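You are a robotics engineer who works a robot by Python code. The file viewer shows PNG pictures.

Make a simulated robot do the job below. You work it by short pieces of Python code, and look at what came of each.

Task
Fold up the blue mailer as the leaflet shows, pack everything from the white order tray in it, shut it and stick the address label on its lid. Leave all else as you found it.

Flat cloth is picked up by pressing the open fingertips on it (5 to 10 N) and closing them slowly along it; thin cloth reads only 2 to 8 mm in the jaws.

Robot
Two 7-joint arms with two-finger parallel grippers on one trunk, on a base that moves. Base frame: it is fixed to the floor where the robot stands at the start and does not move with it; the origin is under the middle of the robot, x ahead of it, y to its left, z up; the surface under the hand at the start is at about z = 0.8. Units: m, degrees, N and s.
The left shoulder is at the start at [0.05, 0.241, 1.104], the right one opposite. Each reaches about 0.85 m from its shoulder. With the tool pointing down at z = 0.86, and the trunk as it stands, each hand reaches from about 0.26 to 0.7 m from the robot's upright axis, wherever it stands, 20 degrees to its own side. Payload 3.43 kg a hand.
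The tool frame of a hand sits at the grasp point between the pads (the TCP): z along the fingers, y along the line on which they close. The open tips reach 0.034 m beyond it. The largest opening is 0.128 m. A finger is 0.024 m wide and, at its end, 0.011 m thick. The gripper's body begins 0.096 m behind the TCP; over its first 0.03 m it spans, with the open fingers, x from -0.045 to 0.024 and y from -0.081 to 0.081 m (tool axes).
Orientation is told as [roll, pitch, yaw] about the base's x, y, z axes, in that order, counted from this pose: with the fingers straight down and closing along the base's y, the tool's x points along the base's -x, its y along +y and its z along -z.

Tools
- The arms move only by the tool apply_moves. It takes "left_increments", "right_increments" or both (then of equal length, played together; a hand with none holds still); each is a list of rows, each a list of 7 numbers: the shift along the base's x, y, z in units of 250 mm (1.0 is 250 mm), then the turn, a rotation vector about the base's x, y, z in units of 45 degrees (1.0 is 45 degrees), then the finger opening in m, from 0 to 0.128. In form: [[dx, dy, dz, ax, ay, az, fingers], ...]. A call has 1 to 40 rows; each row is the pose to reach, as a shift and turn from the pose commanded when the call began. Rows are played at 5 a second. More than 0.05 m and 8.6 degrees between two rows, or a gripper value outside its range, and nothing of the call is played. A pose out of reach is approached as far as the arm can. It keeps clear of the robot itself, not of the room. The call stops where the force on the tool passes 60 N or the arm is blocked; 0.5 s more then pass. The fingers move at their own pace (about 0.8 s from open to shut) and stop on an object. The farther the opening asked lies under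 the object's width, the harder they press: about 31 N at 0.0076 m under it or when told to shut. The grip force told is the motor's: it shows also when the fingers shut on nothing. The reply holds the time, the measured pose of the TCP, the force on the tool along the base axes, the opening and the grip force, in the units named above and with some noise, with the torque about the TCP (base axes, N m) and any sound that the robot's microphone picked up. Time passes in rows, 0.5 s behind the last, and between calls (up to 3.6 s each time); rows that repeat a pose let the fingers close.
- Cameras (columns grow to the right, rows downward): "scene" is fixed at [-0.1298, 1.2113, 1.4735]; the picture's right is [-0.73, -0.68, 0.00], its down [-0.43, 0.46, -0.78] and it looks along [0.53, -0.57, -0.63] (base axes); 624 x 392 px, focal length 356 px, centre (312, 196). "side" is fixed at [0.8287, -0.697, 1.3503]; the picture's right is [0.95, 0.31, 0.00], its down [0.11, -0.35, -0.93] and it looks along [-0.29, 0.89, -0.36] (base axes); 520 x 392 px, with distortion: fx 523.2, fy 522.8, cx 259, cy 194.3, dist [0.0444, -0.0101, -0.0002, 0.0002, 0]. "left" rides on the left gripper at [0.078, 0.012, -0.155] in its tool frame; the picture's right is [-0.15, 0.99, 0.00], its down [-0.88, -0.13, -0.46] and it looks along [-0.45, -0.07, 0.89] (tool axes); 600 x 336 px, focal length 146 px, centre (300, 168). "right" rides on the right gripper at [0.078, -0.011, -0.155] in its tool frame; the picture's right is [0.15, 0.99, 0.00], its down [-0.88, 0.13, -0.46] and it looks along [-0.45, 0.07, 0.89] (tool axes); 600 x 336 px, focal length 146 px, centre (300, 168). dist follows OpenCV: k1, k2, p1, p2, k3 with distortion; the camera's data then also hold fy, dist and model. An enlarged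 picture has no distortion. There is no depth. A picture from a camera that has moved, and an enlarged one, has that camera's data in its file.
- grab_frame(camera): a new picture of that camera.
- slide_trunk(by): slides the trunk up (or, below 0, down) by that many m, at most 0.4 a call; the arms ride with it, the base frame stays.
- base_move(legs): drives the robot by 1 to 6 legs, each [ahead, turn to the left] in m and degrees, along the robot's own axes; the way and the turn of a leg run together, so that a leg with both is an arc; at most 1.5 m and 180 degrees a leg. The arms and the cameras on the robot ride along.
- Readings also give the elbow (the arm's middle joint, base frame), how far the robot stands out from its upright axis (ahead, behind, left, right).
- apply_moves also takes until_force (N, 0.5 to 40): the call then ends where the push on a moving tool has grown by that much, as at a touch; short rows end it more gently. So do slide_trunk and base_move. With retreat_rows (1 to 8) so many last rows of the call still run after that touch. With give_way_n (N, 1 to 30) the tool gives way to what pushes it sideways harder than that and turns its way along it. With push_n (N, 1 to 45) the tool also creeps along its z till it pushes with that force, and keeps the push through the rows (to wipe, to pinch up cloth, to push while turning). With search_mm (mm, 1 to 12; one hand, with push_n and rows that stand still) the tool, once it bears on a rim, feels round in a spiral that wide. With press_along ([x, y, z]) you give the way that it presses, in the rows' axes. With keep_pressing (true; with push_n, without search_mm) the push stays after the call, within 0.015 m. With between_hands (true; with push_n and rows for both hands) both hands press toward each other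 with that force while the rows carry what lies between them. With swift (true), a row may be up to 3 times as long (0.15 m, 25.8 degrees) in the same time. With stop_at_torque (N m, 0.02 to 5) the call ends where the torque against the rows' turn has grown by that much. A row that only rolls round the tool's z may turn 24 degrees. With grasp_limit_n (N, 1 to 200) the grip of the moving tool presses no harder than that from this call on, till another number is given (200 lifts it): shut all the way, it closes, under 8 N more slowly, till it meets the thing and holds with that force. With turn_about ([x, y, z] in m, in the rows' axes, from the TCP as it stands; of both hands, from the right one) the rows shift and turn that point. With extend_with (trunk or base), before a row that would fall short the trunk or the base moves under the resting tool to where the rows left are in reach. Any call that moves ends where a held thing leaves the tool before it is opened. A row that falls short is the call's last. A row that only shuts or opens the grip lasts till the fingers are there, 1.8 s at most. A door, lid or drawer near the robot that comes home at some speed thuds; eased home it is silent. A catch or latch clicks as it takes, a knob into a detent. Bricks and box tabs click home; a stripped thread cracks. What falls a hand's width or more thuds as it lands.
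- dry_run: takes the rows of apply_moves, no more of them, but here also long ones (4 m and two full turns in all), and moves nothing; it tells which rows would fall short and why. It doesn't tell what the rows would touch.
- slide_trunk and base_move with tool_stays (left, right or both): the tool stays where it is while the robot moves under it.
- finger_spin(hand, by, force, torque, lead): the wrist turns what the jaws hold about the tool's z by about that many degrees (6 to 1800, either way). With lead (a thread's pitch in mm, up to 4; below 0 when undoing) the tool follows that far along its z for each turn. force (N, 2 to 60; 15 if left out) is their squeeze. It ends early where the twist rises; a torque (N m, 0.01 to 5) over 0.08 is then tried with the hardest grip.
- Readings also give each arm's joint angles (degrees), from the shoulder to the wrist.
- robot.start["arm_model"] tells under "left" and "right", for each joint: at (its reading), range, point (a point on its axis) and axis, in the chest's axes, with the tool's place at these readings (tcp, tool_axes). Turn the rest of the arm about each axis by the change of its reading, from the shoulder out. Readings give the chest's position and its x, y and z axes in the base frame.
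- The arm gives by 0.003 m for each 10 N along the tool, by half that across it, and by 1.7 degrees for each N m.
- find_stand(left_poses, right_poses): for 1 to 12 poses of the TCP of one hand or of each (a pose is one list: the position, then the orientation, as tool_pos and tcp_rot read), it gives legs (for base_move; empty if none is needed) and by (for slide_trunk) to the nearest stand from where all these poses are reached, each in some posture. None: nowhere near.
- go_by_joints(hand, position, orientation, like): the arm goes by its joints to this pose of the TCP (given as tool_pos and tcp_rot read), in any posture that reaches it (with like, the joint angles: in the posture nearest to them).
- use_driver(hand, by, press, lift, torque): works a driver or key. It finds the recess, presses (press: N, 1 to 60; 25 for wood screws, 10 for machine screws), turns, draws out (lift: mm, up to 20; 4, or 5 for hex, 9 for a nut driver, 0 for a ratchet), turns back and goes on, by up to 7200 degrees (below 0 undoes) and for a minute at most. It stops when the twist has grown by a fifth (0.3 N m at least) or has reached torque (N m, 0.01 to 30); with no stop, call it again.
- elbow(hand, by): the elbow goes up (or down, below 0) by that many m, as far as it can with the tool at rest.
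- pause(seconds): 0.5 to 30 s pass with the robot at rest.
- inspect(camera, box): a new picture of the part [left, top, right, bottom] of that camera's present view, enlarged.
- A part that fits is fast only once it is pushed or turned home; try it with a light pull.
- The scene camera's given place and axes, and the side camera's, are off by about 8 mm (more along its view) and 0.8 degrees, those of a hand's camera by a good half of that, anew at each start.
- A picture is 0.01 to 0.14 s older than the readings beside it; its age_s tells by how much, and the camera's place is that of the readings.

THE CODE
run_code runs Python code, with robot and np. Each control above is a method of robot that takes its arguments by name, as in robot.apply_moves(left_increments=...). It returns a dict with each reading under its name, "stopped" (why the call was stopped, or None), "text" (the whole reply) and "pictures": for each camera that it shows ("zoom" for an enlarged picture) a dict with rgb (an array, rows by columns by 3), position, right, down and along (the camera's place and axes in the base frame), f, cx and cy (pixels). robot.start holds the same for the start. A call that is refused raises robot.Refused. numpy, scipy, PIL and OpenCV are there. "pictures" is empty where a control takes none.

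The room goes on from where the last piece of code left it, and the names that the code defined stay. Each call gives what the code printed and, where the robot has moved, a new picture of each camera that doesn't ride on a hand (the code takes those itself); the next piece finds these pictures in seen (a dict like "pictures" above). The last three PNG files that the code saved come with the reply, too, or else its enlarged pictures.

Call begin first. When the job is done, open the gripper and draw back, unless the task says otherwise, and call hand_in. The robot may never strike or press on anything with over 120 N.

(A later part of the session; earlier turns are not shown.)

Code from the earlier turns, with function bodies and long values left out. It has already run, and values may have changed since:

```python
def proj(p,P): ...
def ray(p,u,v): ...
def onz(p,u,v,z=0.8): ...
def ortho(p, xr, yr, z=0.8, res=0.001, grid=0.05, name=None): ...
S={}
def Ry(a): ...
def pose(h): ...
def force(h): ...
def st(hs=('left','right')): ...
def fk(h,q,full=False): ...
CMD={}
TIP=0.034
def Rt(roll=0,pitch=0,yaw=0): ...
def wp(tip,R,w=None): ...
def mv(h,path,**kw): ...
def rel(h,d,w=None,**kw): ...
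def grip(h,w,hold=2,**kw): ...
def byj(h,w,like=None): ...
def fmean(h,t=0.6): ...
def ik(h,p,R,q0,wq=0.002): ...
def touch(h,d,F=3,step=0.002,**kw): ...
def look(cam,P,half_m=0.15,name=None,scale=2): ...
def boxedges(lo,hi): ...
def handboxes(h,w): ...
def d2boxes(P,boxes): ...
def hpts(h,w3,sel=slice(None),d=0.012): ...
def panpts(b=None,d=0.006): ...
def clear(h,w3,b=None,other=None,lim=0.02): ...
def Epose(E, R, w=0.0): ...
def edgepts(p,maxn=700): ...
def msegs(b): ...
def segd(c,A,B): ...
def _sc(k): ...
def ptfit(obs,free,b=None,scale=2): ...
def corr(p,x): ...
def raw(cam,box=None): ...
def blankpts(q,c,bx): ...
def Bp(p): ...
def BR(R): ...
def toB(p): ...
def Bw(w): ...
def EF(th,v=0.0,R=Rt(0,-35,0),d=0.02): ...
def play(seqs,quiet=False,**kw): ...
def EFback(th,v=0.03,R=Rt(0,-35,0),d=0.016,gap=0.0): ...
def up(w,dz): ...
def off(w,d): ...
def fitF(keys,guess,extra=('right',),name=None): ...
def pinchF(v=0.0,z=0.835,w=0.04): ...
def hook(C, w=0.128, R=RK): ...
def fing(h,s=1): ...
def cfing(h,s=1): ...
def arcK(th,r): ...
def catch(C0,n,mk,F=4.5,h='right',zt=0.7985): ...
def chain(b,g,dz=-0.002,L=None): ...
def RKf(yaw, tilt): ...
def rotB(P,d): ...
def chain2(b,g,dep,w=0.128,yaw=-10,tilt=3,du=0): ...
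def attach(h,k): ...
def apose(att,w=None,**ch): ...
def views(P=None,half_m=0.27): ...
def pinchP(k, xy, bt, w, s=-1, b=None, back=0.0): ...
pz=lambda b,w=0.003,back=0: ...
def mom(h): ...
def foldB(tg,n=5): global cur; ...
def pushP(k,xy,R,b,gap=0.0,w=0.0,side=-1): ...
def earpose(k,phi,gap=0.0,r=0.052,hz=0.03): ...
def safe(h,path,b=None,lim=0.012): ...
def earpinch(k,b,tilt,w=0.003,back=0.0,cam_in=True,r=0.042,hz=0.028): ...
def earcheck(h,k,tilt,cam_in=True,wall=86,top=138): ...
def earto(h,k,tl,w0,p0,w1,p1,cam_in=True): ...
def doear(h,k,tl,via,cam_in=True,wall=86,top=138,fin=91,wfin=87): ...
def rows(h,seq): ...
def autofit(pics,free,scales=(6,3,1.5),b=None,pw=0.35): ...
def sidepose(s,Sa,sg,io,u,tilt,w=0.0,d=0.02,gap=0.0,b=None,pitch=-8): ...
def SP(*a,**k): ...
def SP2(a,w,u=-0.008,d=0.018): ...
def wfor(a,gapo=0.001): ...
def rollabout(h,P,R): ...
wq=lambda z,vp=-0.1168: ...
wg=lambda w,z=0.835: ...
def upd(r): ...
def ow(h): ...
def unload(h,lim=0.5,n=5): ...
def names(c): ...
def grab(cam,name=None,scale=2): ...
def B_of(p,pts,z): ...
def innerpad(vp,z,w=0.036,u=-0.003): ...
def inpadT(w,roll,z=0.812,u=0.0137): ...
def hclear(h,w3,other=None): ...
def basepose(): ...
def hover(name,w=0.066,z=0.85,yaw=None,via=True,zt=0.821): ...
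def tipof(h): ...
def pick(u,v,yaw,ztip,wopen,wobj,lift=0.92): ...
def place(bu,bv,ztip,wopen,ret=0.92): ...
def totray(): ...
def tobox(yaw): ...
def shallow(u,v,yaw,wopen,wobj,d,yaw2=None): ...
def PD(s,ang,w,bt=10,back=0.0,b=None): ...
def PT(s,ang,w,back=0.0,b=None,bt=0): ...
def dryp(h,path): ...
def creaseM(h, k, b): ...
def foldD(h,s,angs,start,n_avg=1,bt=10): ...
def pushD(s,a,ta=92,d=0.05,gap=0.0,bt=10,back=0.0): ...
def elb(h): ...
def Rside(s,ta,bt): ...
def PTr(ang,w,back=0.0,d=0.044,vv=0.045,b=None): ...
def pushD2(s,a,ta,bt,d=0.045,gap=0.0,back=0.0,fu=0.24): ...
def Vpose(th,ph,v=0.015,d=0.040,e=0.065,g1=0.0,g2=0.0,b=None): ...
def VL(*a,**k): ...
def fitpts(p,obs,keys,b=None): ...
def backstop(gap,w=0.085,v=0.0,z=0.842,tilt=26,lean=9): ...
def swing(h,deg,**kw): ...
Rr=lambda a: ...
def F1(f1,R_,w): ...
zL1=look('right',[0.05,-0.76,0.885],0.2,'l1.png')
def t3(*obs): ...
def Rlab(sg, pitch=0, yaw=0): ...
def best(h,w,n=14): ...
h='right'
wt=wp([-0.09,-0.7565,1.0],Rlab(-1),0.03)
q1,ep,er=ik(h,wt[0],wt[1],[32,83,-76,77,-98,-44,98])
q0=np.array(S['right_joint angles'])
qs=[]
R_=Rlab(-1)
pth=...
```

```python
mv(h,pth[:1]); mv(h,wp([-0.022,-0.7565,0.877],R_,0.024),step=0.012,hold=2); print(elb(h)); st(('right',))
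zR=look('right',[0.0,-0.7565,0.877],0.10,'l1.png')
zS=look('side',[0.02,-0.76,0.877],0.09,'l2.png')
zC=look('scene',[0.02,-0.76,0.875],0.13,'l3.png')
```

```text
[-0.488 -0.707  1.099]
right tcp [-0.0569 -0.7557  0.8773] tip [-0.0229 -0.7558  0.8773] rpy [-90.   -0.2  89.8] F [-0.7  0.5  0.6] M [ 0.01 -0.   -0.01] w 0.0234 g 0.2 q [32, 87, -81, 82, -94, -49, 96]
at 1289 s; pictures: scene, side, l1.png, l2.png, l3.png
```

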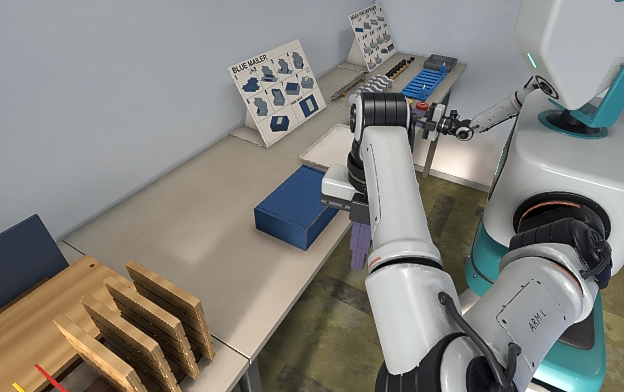

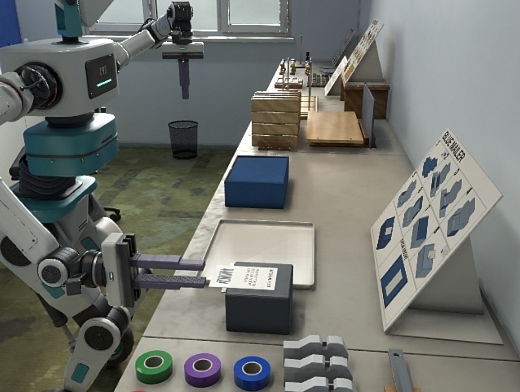

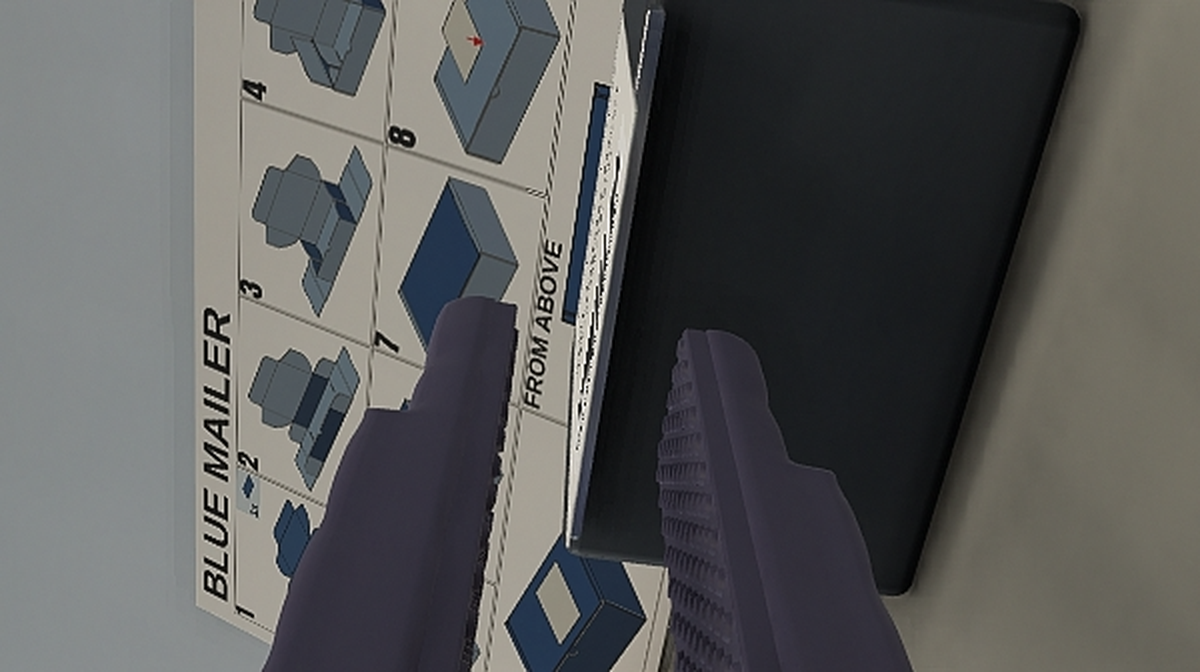

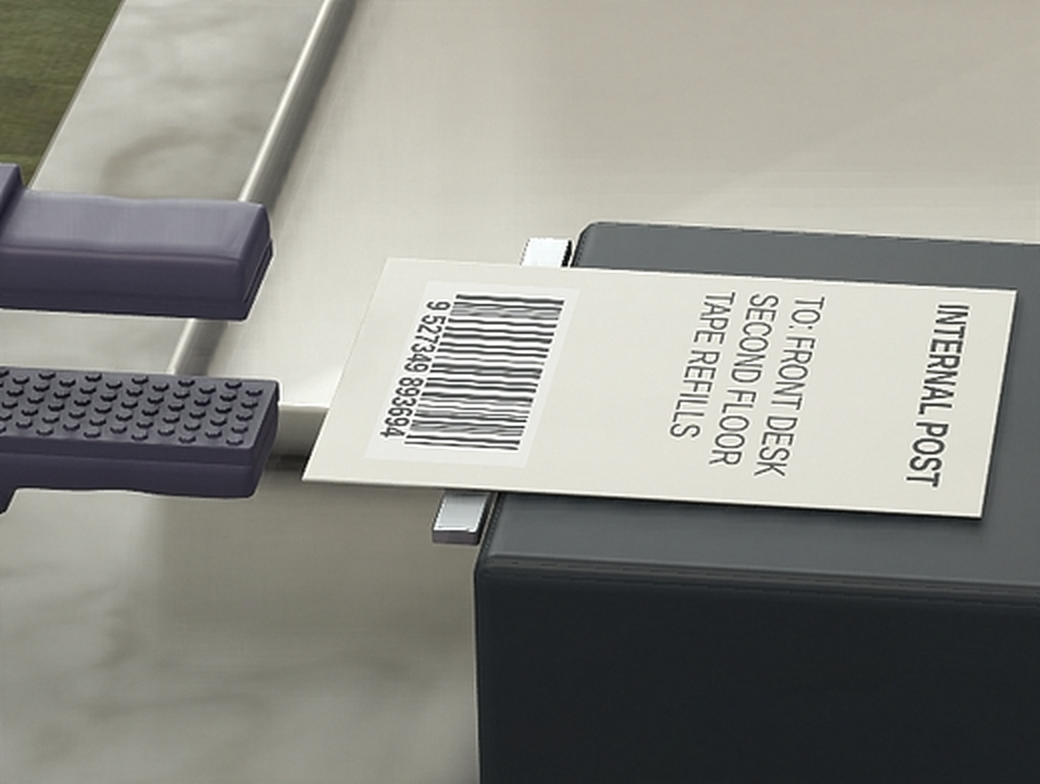

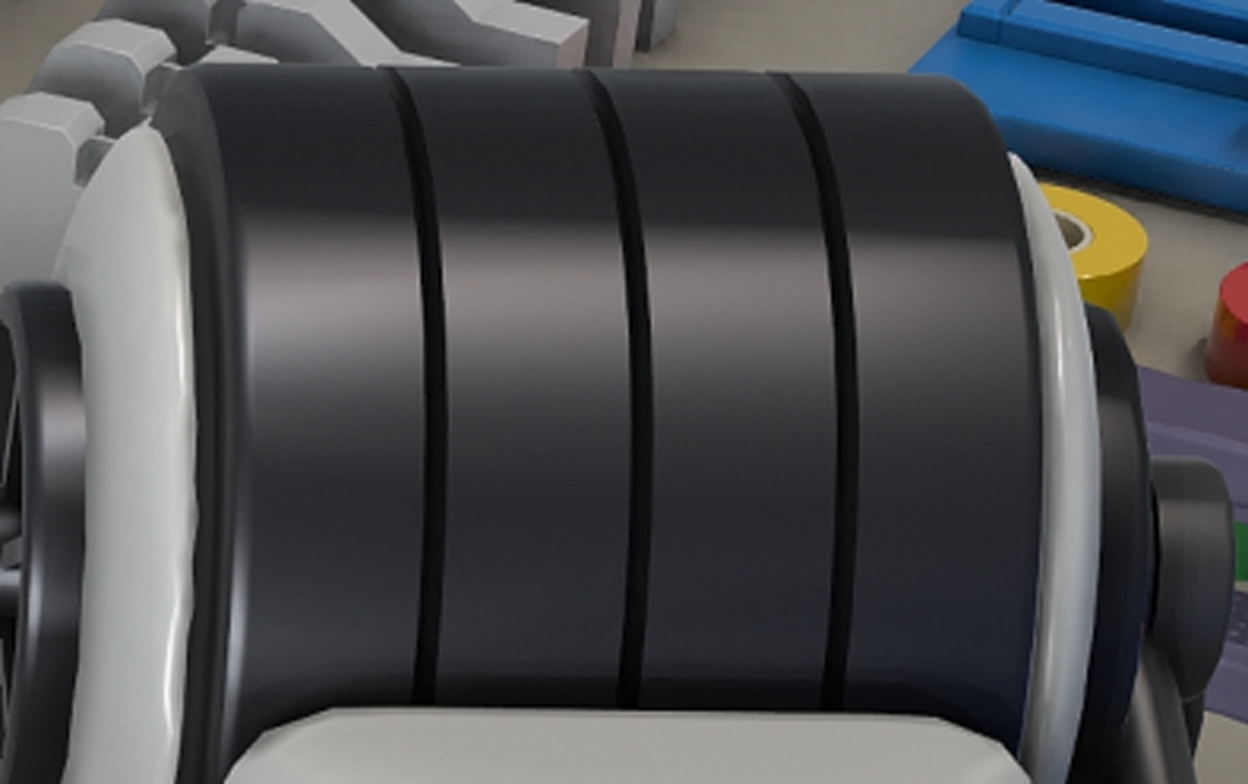

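```python
def onu(p,x,y,u):
    d=ray(p,x/2,y/2); c=np.array(p['position']); return c+d*(u-c[0])/d[0]
print('FR',onu(zR,636,105,-0.0084).round(4),'FL',onu(zR,567,540,-0.0084).round(4))
print(t3((zR,(636,105)),(zS,(303,479)),(zL1,(420,405))), t3((zR,(567,540)),(zS,(386,258)),(zL1,(439,169))))
p_,Rr_=pose('right'); tp=p_+TIP*Rr_[:,2]; w_=ow('right')
for sx in (1,-1):
    for sy in (1,-1):
        P=tp+0.0115*sx*Rr_[:,0]+sy*w_/2*Rr_[:,1]; print(sx,sy,P.round(4),(proj(zS,P)*2).round(),(proj(zR,P)*2).round())
```

```text
FR [-0.0084 -0.7959  0.8778] FL [-0.0084 -0.7218  0.8775]
(array([-0.00969447, -0.79565071,  0.87846042]), [0.0007602292171397873, 0.00164146787466877, 0.001389777760557735]) (array([-0.00882623, -0.72117271,  0.87863354]), [0.0013028443395052141, 0.001865570871684675, 0.0010956160558112213])
1 1 [-0.0229 -0.7672  0.8656] [269. 458.] [689. 332.]
1 -1 [-0.0229 -0.7673  0.889 ] [264. 340.] [532. 309.]
-1 1 [-0.0228 -0.7442  0.8656] [295. 390.] [661. 470.]
-1 -1 [-0.0228 -0.7443  0.889 ] [290. 274.] [512. 449.]
at 1289 s; pictures: none, as the robot has not moved
```

```python
offs=np.array([16,12])
LP={k:onz(zS,*((np.array(px)+offs)/2),0.8777) for k,px in dict(FR=(303,479),FL=(386,258),BL=(1017,290),BR=(981,517),bar=(433,530)).items()}
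for k,v in LP.items(): print(k,v.round(4))
vc=(LP['FR'][1]+LP['FL'][1])/2; print(vc)
vc=(vc-0.7588-0.7565)/3
mv(h,wp([0.010,vc,0.8777],R_,0.024),step=0.004,hold=2); print(force(h).round(1)); st(('right',))
zR=look('right',[0.0,-0.7565,0.877],0.10,'l1.png')
zS=look('side',[0.02,-0.76,0.877],0.09,'l2.png')
```

```text
FR [-0.0083 -0.7963  0.8777]
FL [-0.0073 -0.721   0.8777]
BL [ 0.1064 -0.7214  0.8777]
BR [ 0.1052 -0.797   0.8777]
bar [ 0.0159 -0.8098  0.8777]
-0.7586765742210748
[-1.1 -0.7 -0.1]
right tcp [-0.0251 -0.7574  0.8799] tip [ 0.0089 -0.7575  0.8799] rpy [-90.   -0.1  89.8] F [-1.1 -0.7 -0.1] M [-0.03 -0.03  0.02] w 0.0234 g 0.1 q [34, 83, -78, 77, -97, -44, 98]
at 1291 s; pictures: scene, side, l1.png, l2.png
```

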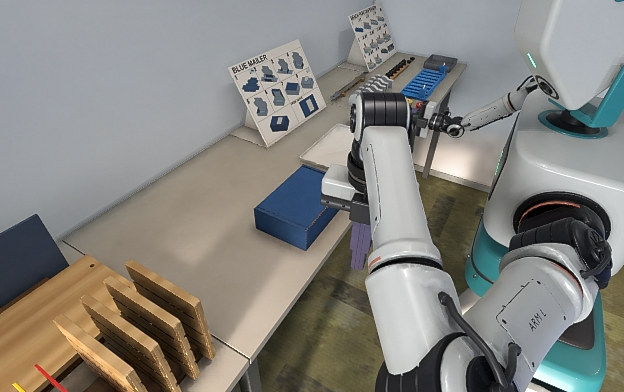

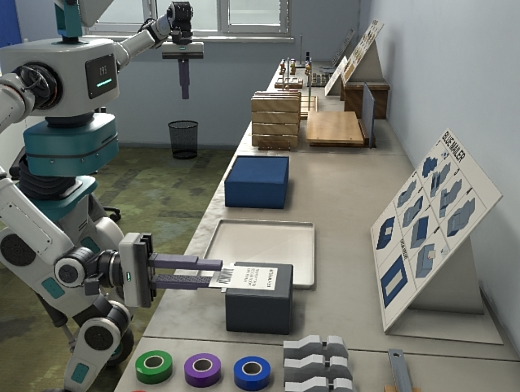

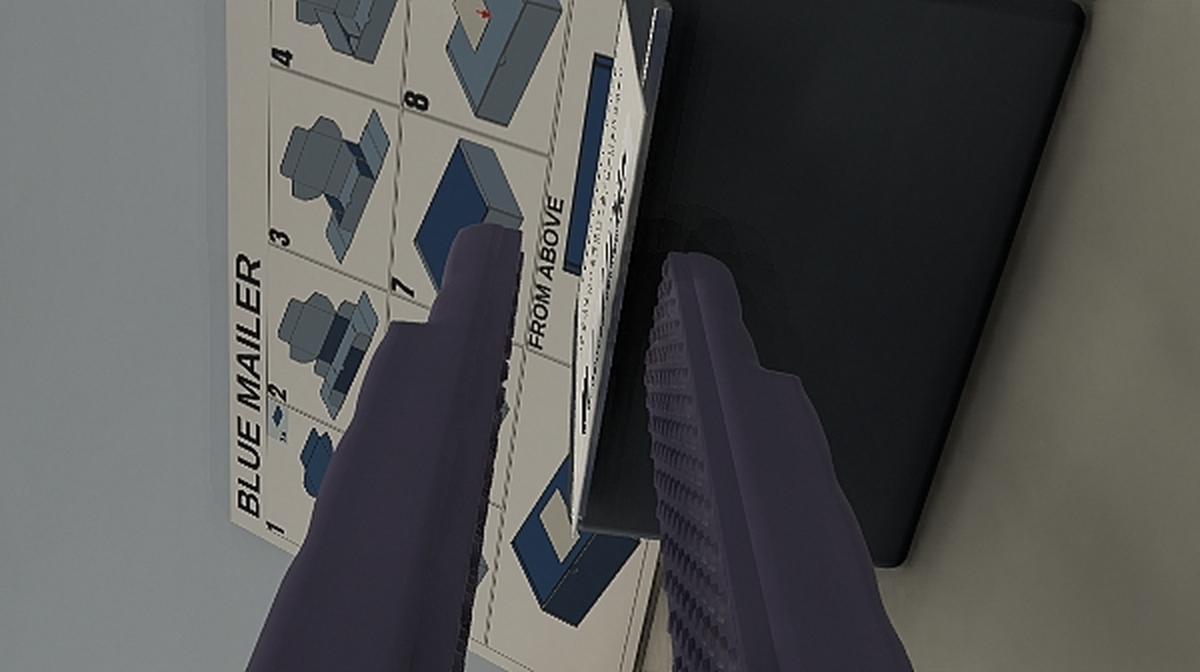

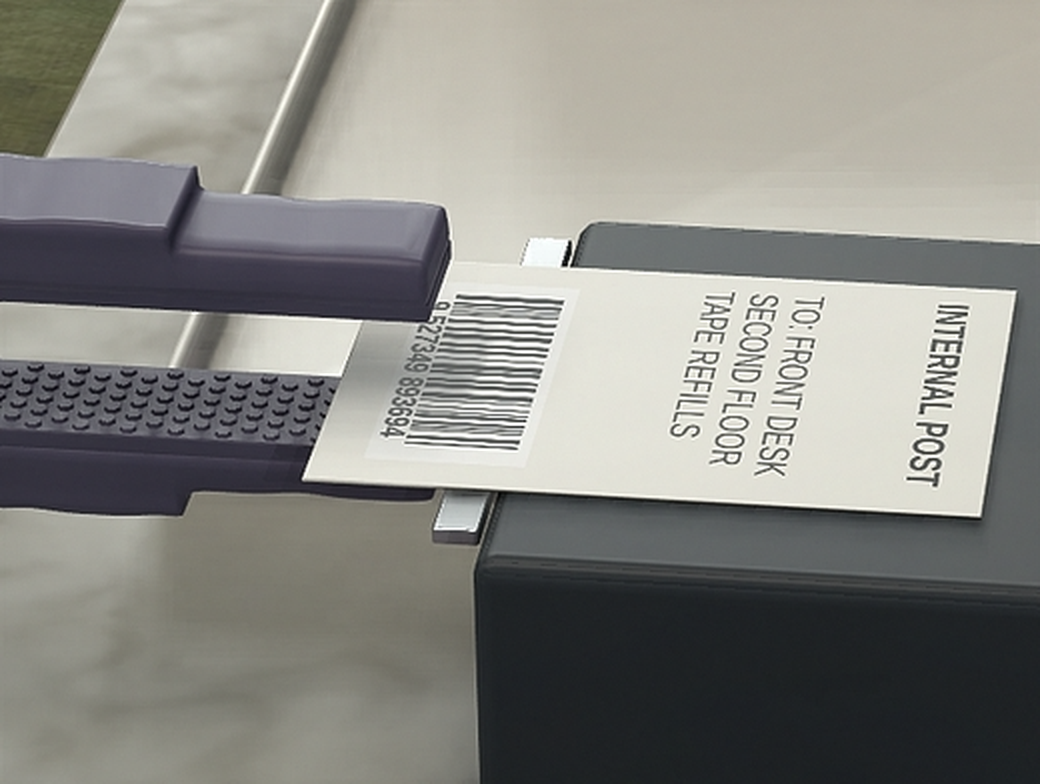

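```python
def servo(h,tip,tol=0.0007,n=4):
    for i in range(n):
        e=np.array(tip)-fmean(h,0.5)[0]
        if np.abs(e).max()<tol: break
        rel(h,e*0.9)
    print('servo',tipof(h).round(4),force(h).round(1))
servo(h,[0.0105,vc,0.8778])
for w_ in (0.014,0.007):
    grip(h,w_,hold=2); print(ow(h),tipof(h).round(4),force(h).round(1))
servo(h,[0.0105,vc,0.8778])
grip(h,0.0,hold=4); print(ow(h),S['right_finger_force'],fmean(h,0.6),mom(h).round(2))
zS=look('side',[0.02,-0.76,0.877],0.09,'l2.png')
```

```text
servo [ 0.0117 -0.7591  0.8781] [0.2 0.4 0.1]
0.0136 [ 0.0117 -0.759   0.8781] [ 0.5 -0.1 -0.9]
0.0073 [ 0.0117 -0.7591  0.8781] [ 0.2  0.2 -0.5]
servo [ 0.0084 -0.7565  0.8757] [ 0.2 -0.4  0.8]
0.0002 26.8 (array([ 0.00838894, -0.75645329,  0.87564066]), array([-0.46792976,  0.20258761,  1.        ])) [ 0.01 -0.06  0.05]
at 1304 s; pictures: scene, side, l2.png
```

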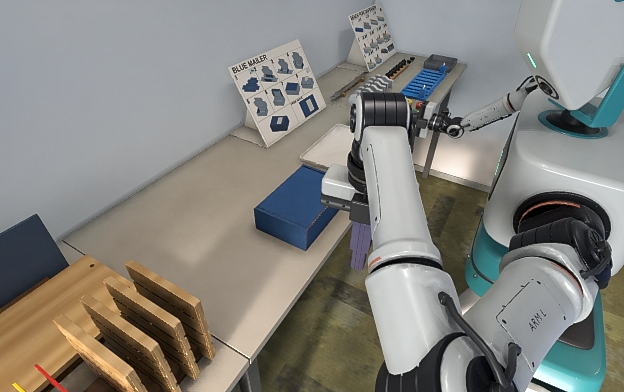

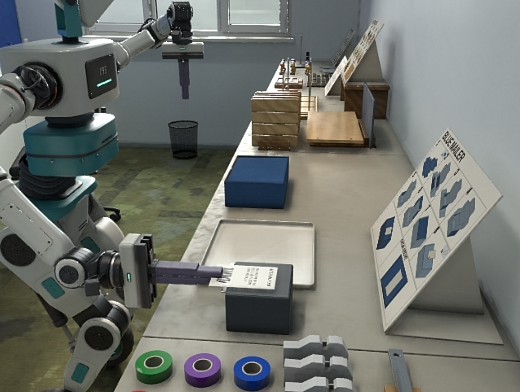

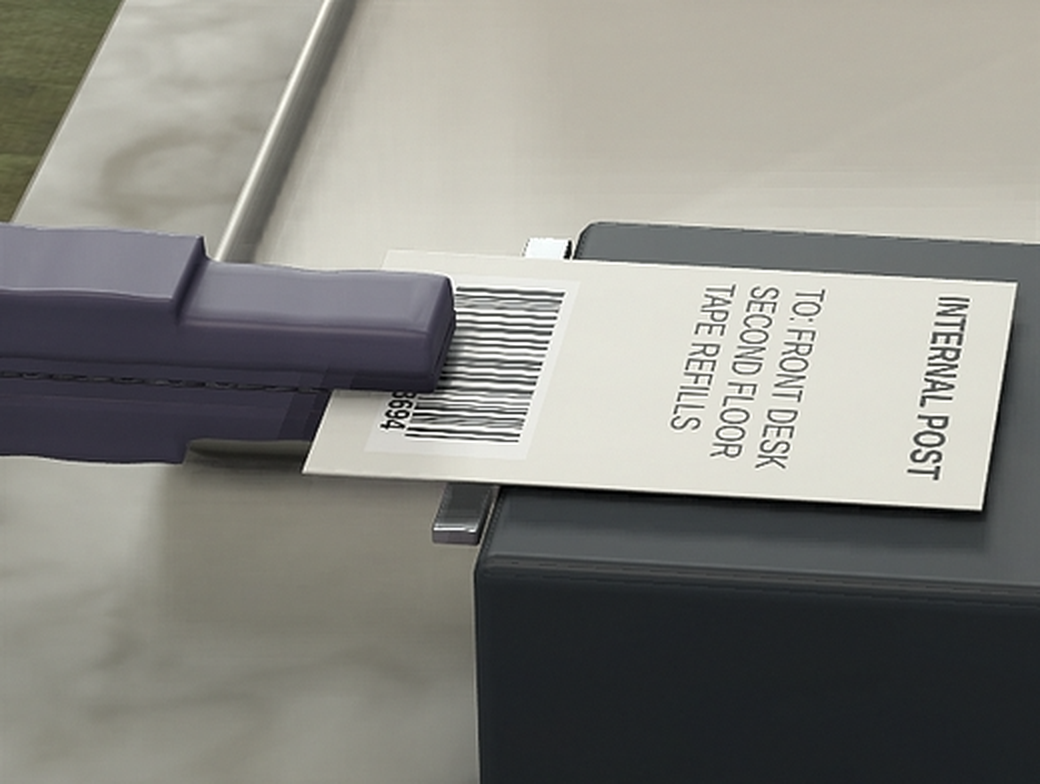

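```python
p_,Rr_=CMD[h]
rel(h,[-0.002,0,0.006],step=0.002); print(force(h).round(1))
rel(h,[-0.03,0,0.04],step=0.008); print(force(h).round(1),ow(h))
zS=look('side',tipof(h)+[0.04,0,0],0.1,'l2.png')
zR=look('right',tipof(h)+[0.04,0,0],0.13,'l1.png')
```

```text
[-0.6  0.7  0. ]
[-0.3 -0.5  0.6] 0.0002
at 1306 s; pictures: scene, side, l2.png, l1.png
```

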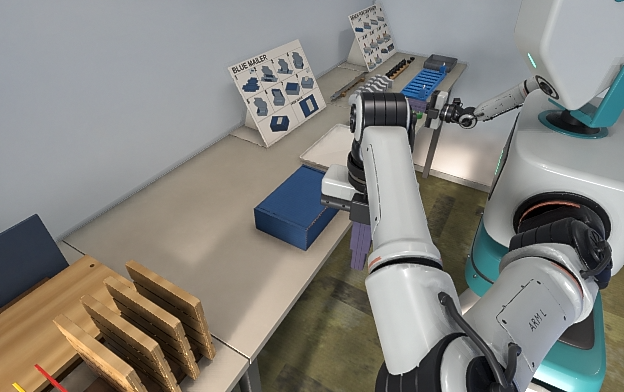

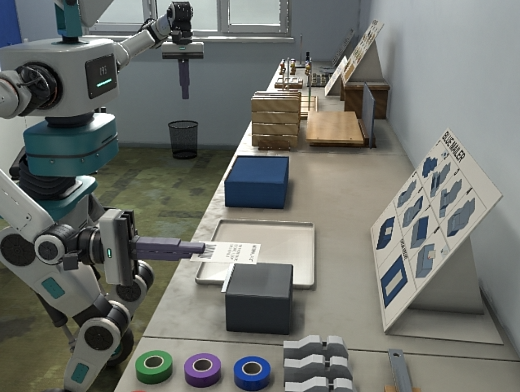

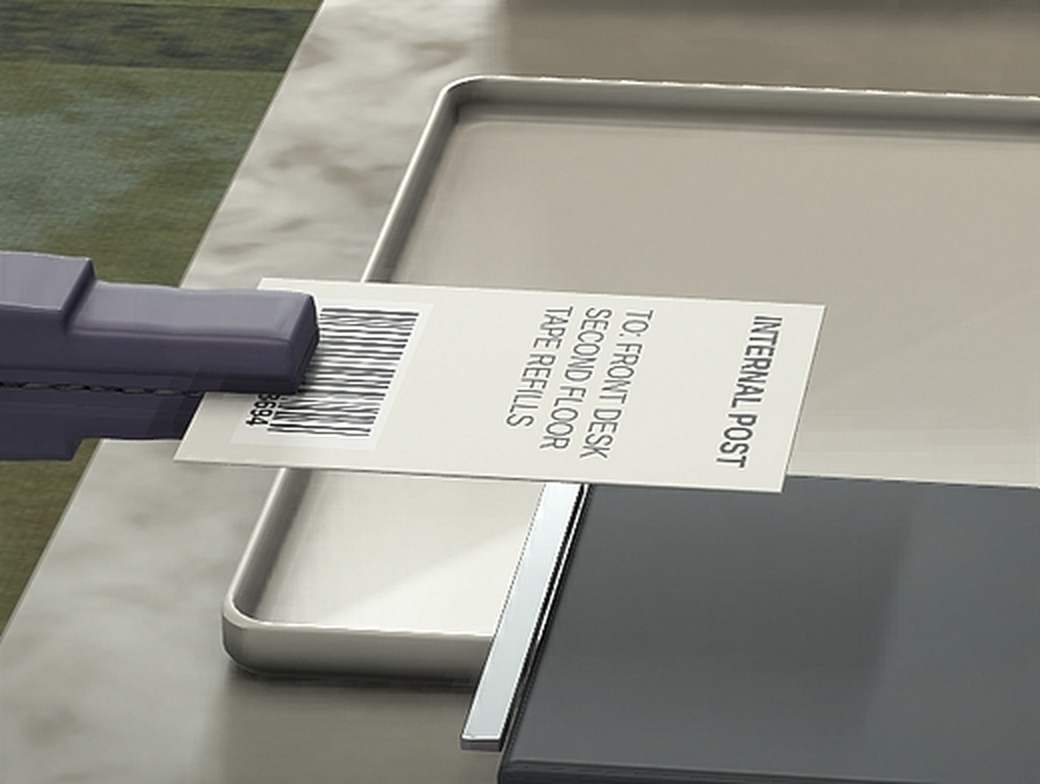

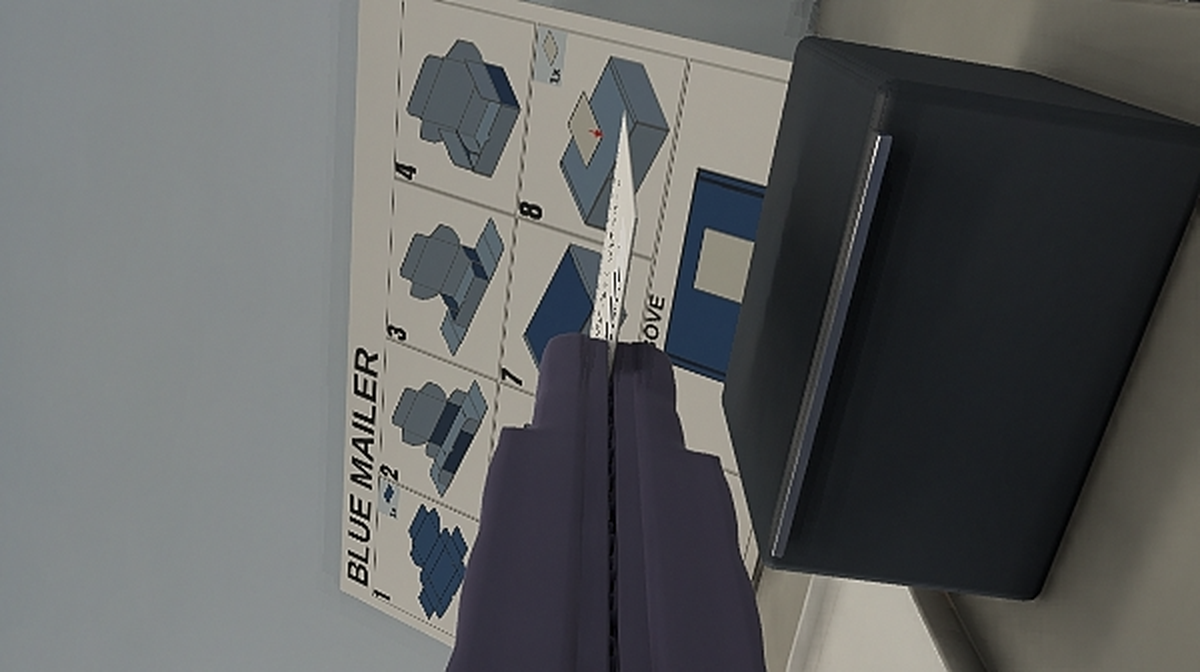

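```python
h='right'
TL=8.0
def labpose(dz=0.0,du=0.0,dv=0.0,tl=TL,yaw=0.3,w=0.0):
    R_=Rlab(-1,tl,yaw); far=Bp([0.057+du,-0.0195+dv,0.8750+dz])
    return wp(far-0.095*R_[:,2],R_,w)
pth=[wp([-0.04,-0.60,0.93],Rlab(-1),0.0),wp([-0.04,-0.40,0.93],Rlab(-1),0.0),labpose(0.035),labpose(0.012)]
safe(h,pth)
for w_ in pth[:3]:
    r=mv(h,w_,step=0.02); print(r['stopped'],elb(h),np.round(S['right_joint angles']).tolist())
mv(h,pth[3],step=0.008)
RLp=Ry(-25)@Rt(0,0,180)
def lpress(bu,bv,z,R_=None,w=0.0):
    R_=RLp if R_ is None else R_
    return wp(Bp([bu,bv,z])+0.011*R_[:,0],R_,w)
pl=[wp([-0.12,0.05,1.02],Ry(-10)@Rt(0,0,150),0.0),lpress(0.0,-0.0195,0.97,w=0.10)]
safe('left',pl); mv('left',pl,ang=7,hold=2); print(elb('left'))
zl=look('left',Bp([0,0,0.875]),0.2); o=ortho(zl,(-0.09,0.11),(-0.28,0.0),0.8755,0.00025,grid=0.02,name='h.png')
zS=look('side',Bp([0,-0.02,0.88]),0.12,'l2.png')
```

```text
min clearance {}
None [-0.504 -0.712  1.134] [32.0, 93.0, -78.0, 119.0, -66.0, -52.0, 56.0]
None [-0.417 -0.672  1.005] [36.0, 63.0, -80.0, 133.0, -48.0, -73.0, 12.0]
None [-0.304 -0.458  0.906] [42.0, 14.0, -81.0, 114.0, -38.0, -92.0, -13.0]
min clearance {}
[-0.226  0.105  1.255]
at 1319 s; pictures: scene, side, h.png, l2.png
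```

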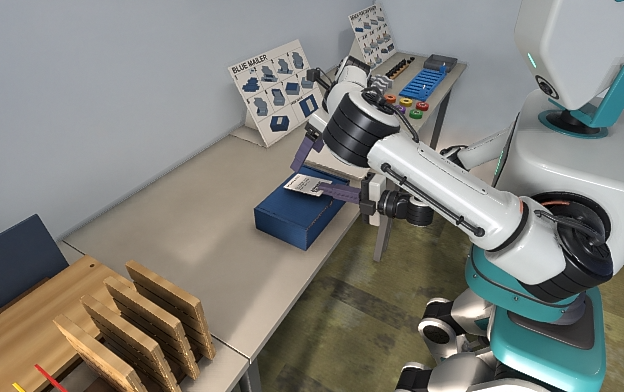

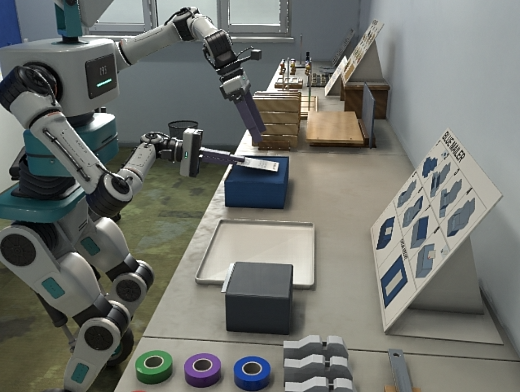

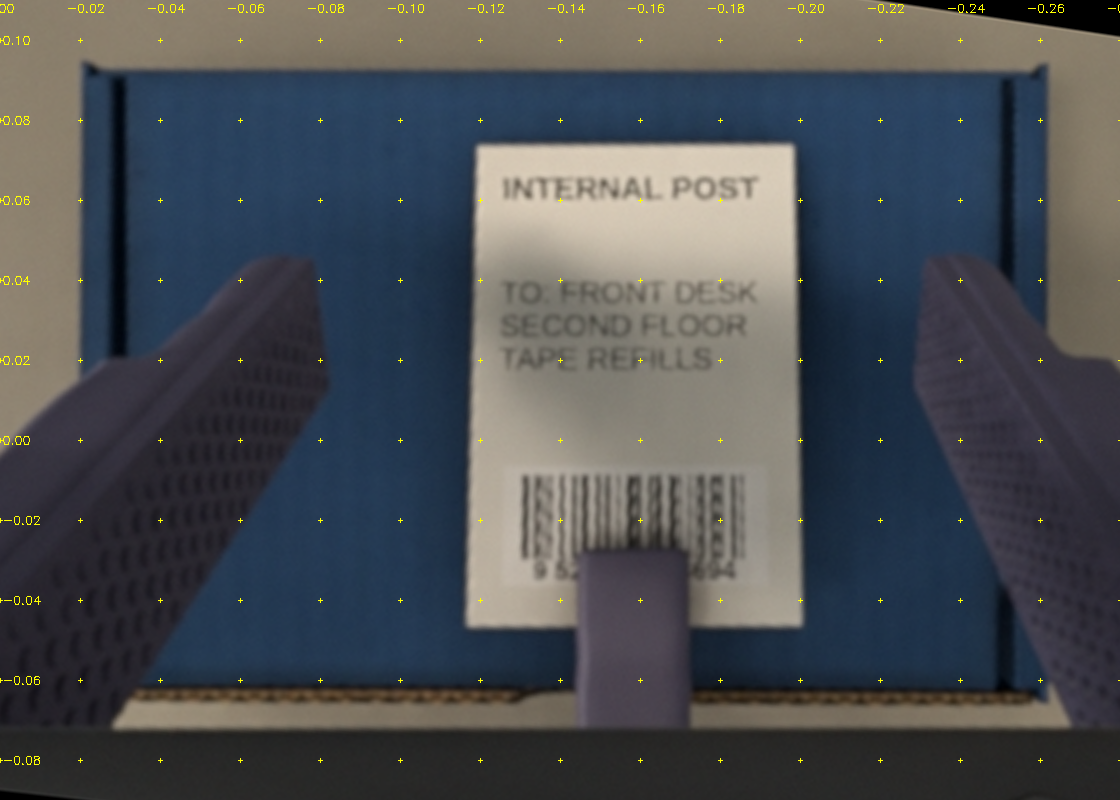

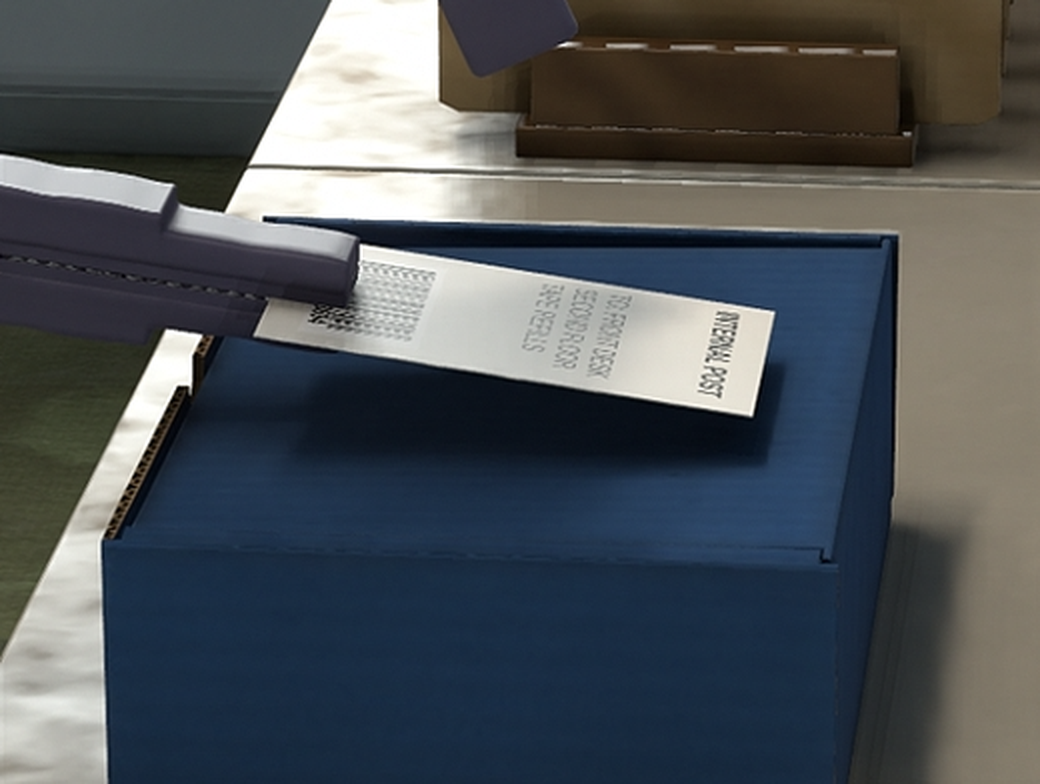

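```python
mv('right',labpose(0.003,dv=-0.001),step=0.003,hold=2); print(tipof('right').round(4),force('right').round(1))
mv('left',lpress(0.047,-0.0195,0.90),step=0.012,hold=2); print(tipof('left').round(4),elb('left'))
zS=look('side',Bp([0.02,-0.03,0.88]),0.085,'l2.png')
zR=look('right',Bp([0.01,-0.02,0.88]),0.12,'l1.png')
```

```text
[-0.0267 -0.1614  0.8925] [-0.3 -0.   0.4]
[ 0.0687 -0.1616  0.9036] [-0.21   0.085  1.205]
at 1322 s; pictures: scene, side, l2.png, l1.png
```

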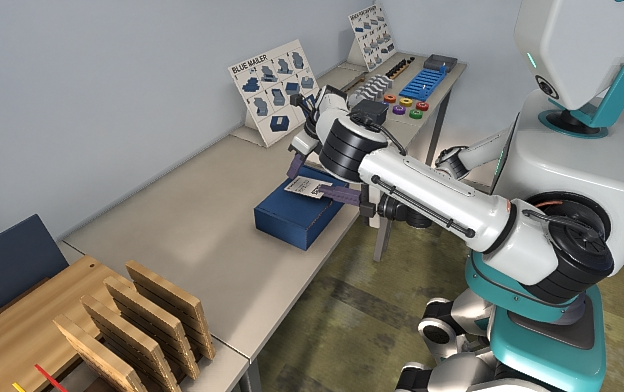

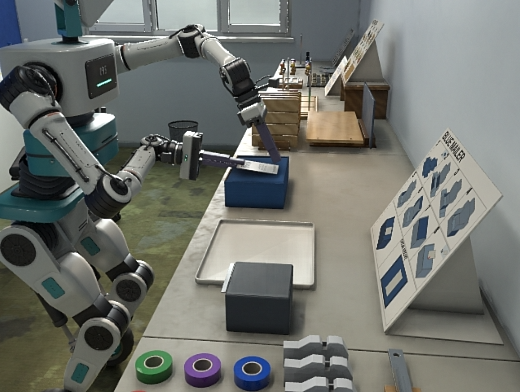

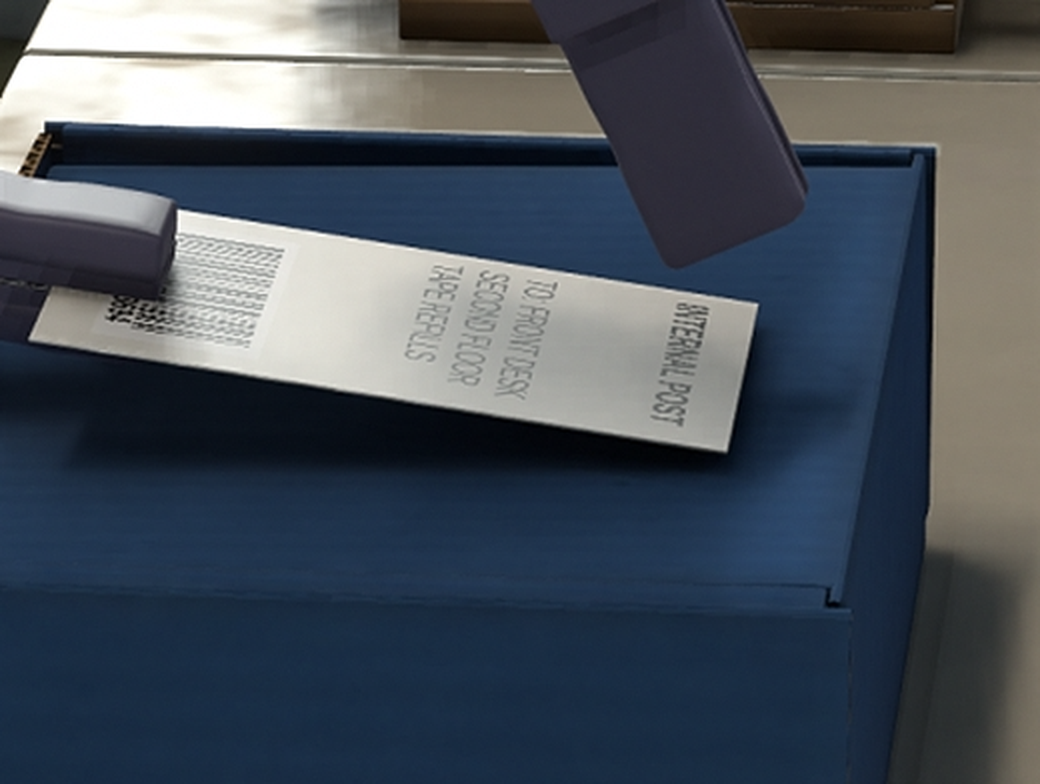

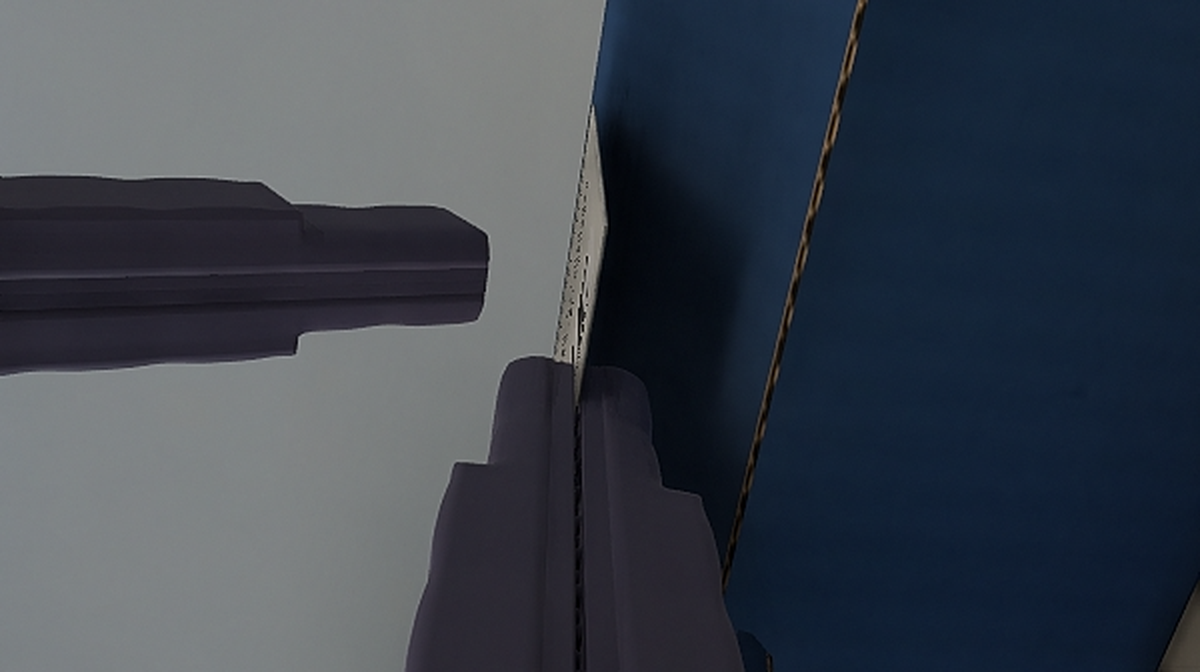

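```python
mv('right',labpose(-0.0005,dv=-0.001),step=0.001,hold=2); print(fmean('right',0.6),mom('right').round(2))
zS=look('side',Bp([0.02,-0.03,0.88]),0.085,'l2.png')
mv('left',lpress(0.047,-0.0195,0.883),step=0.004,hold=1)
r=touch('left',[0,0,-0.014],F=2,step=0.001)
print(fmean('left',0.8),force('right').round(1),mom('right').round(2))
zS=look('side',Bp([0.02,-0.03,0.88]),0.085,'l3.png')
```

```text
(array([-0.02575458, -0.16011246,  0.88936814]), array([ 0.28630401, -0.57273904,  0.4       ])) [0.   0.02 0.03]
touch tip [ 0.0683 -0.1603  0.884 ] F [ 1.7 -0.6  0.1]
(array([ 0.06825418, -0.16045538,  0.88396069]), array([-0.11874018, -0.07681647,  0.1       ])) [ 0.4 -0.1 -0.6] [-0.04  0.03  0.01]
at 1328 s; pictures: scene, side, l2.png, l3.png
```

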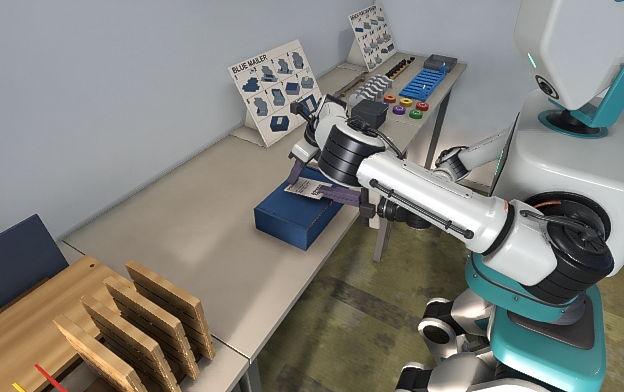

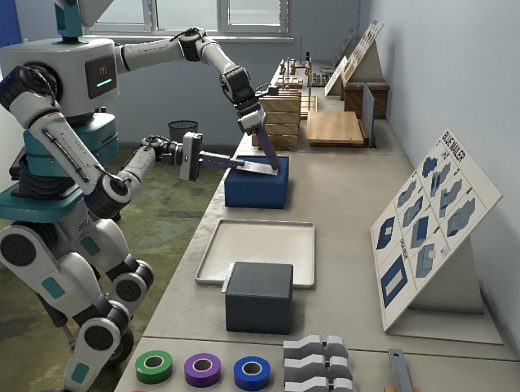

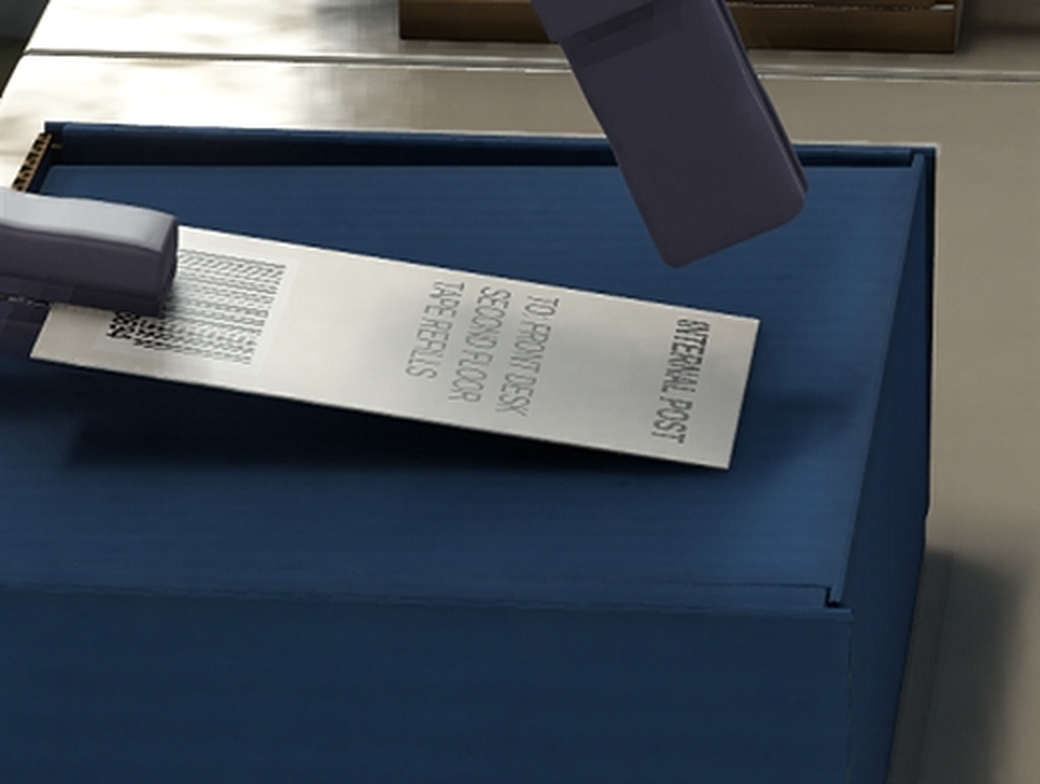

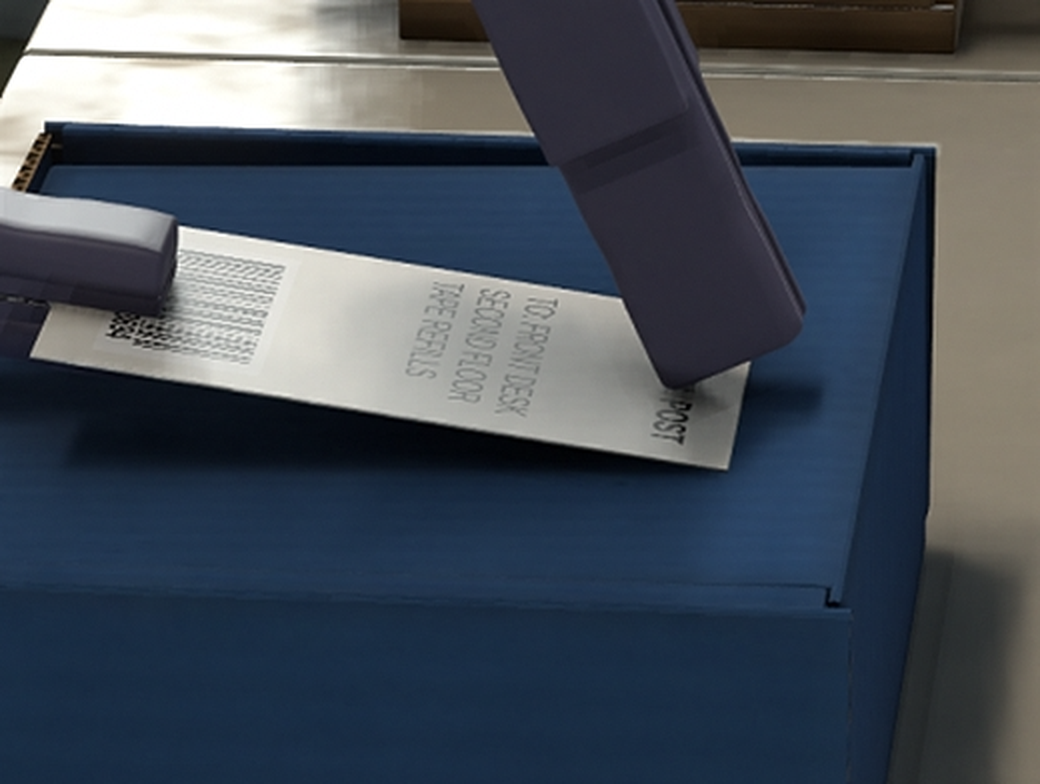

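```python
for i in range(4):
    rel('left',[0,0,-0.001]); f_=fmean('left',0.6)[1]; print(f_.round(1))
    if f_[2]>2.5: break
p_,Rr_=CMD['right']
mv('right',(p_+[0,0,0.001],Rr_,0.006),hold=3); print(ow('right'),force('right').round(1),force('left').round(1))
zS=look('side',Bp([0.0,-0.03,0.88]),0.10,'l2.png')
p_,Rr_=CMD['right']
mv('right',(p_-0.028*Rr_[:,2]+[0,0,-0.002],Rr_,0.006),step=0.002,hold=2); print(force('right').round(1),force('left').round(1))
zS=look('side',Bp([0.0,-0.03,0.88]),0.10,'l3.png')
```

```text
[-0.6 -1.5  1.8]
[ 0.2 -0.1  4. ]
0.0061 [-0.3 -0.6  0.2] [-0.2 -1.4  3. ]
[0.1 0.4 0.8] [0.8 0.  0.1]
at 1335 s; pictures: scene, side, l2.png, l3.png
```

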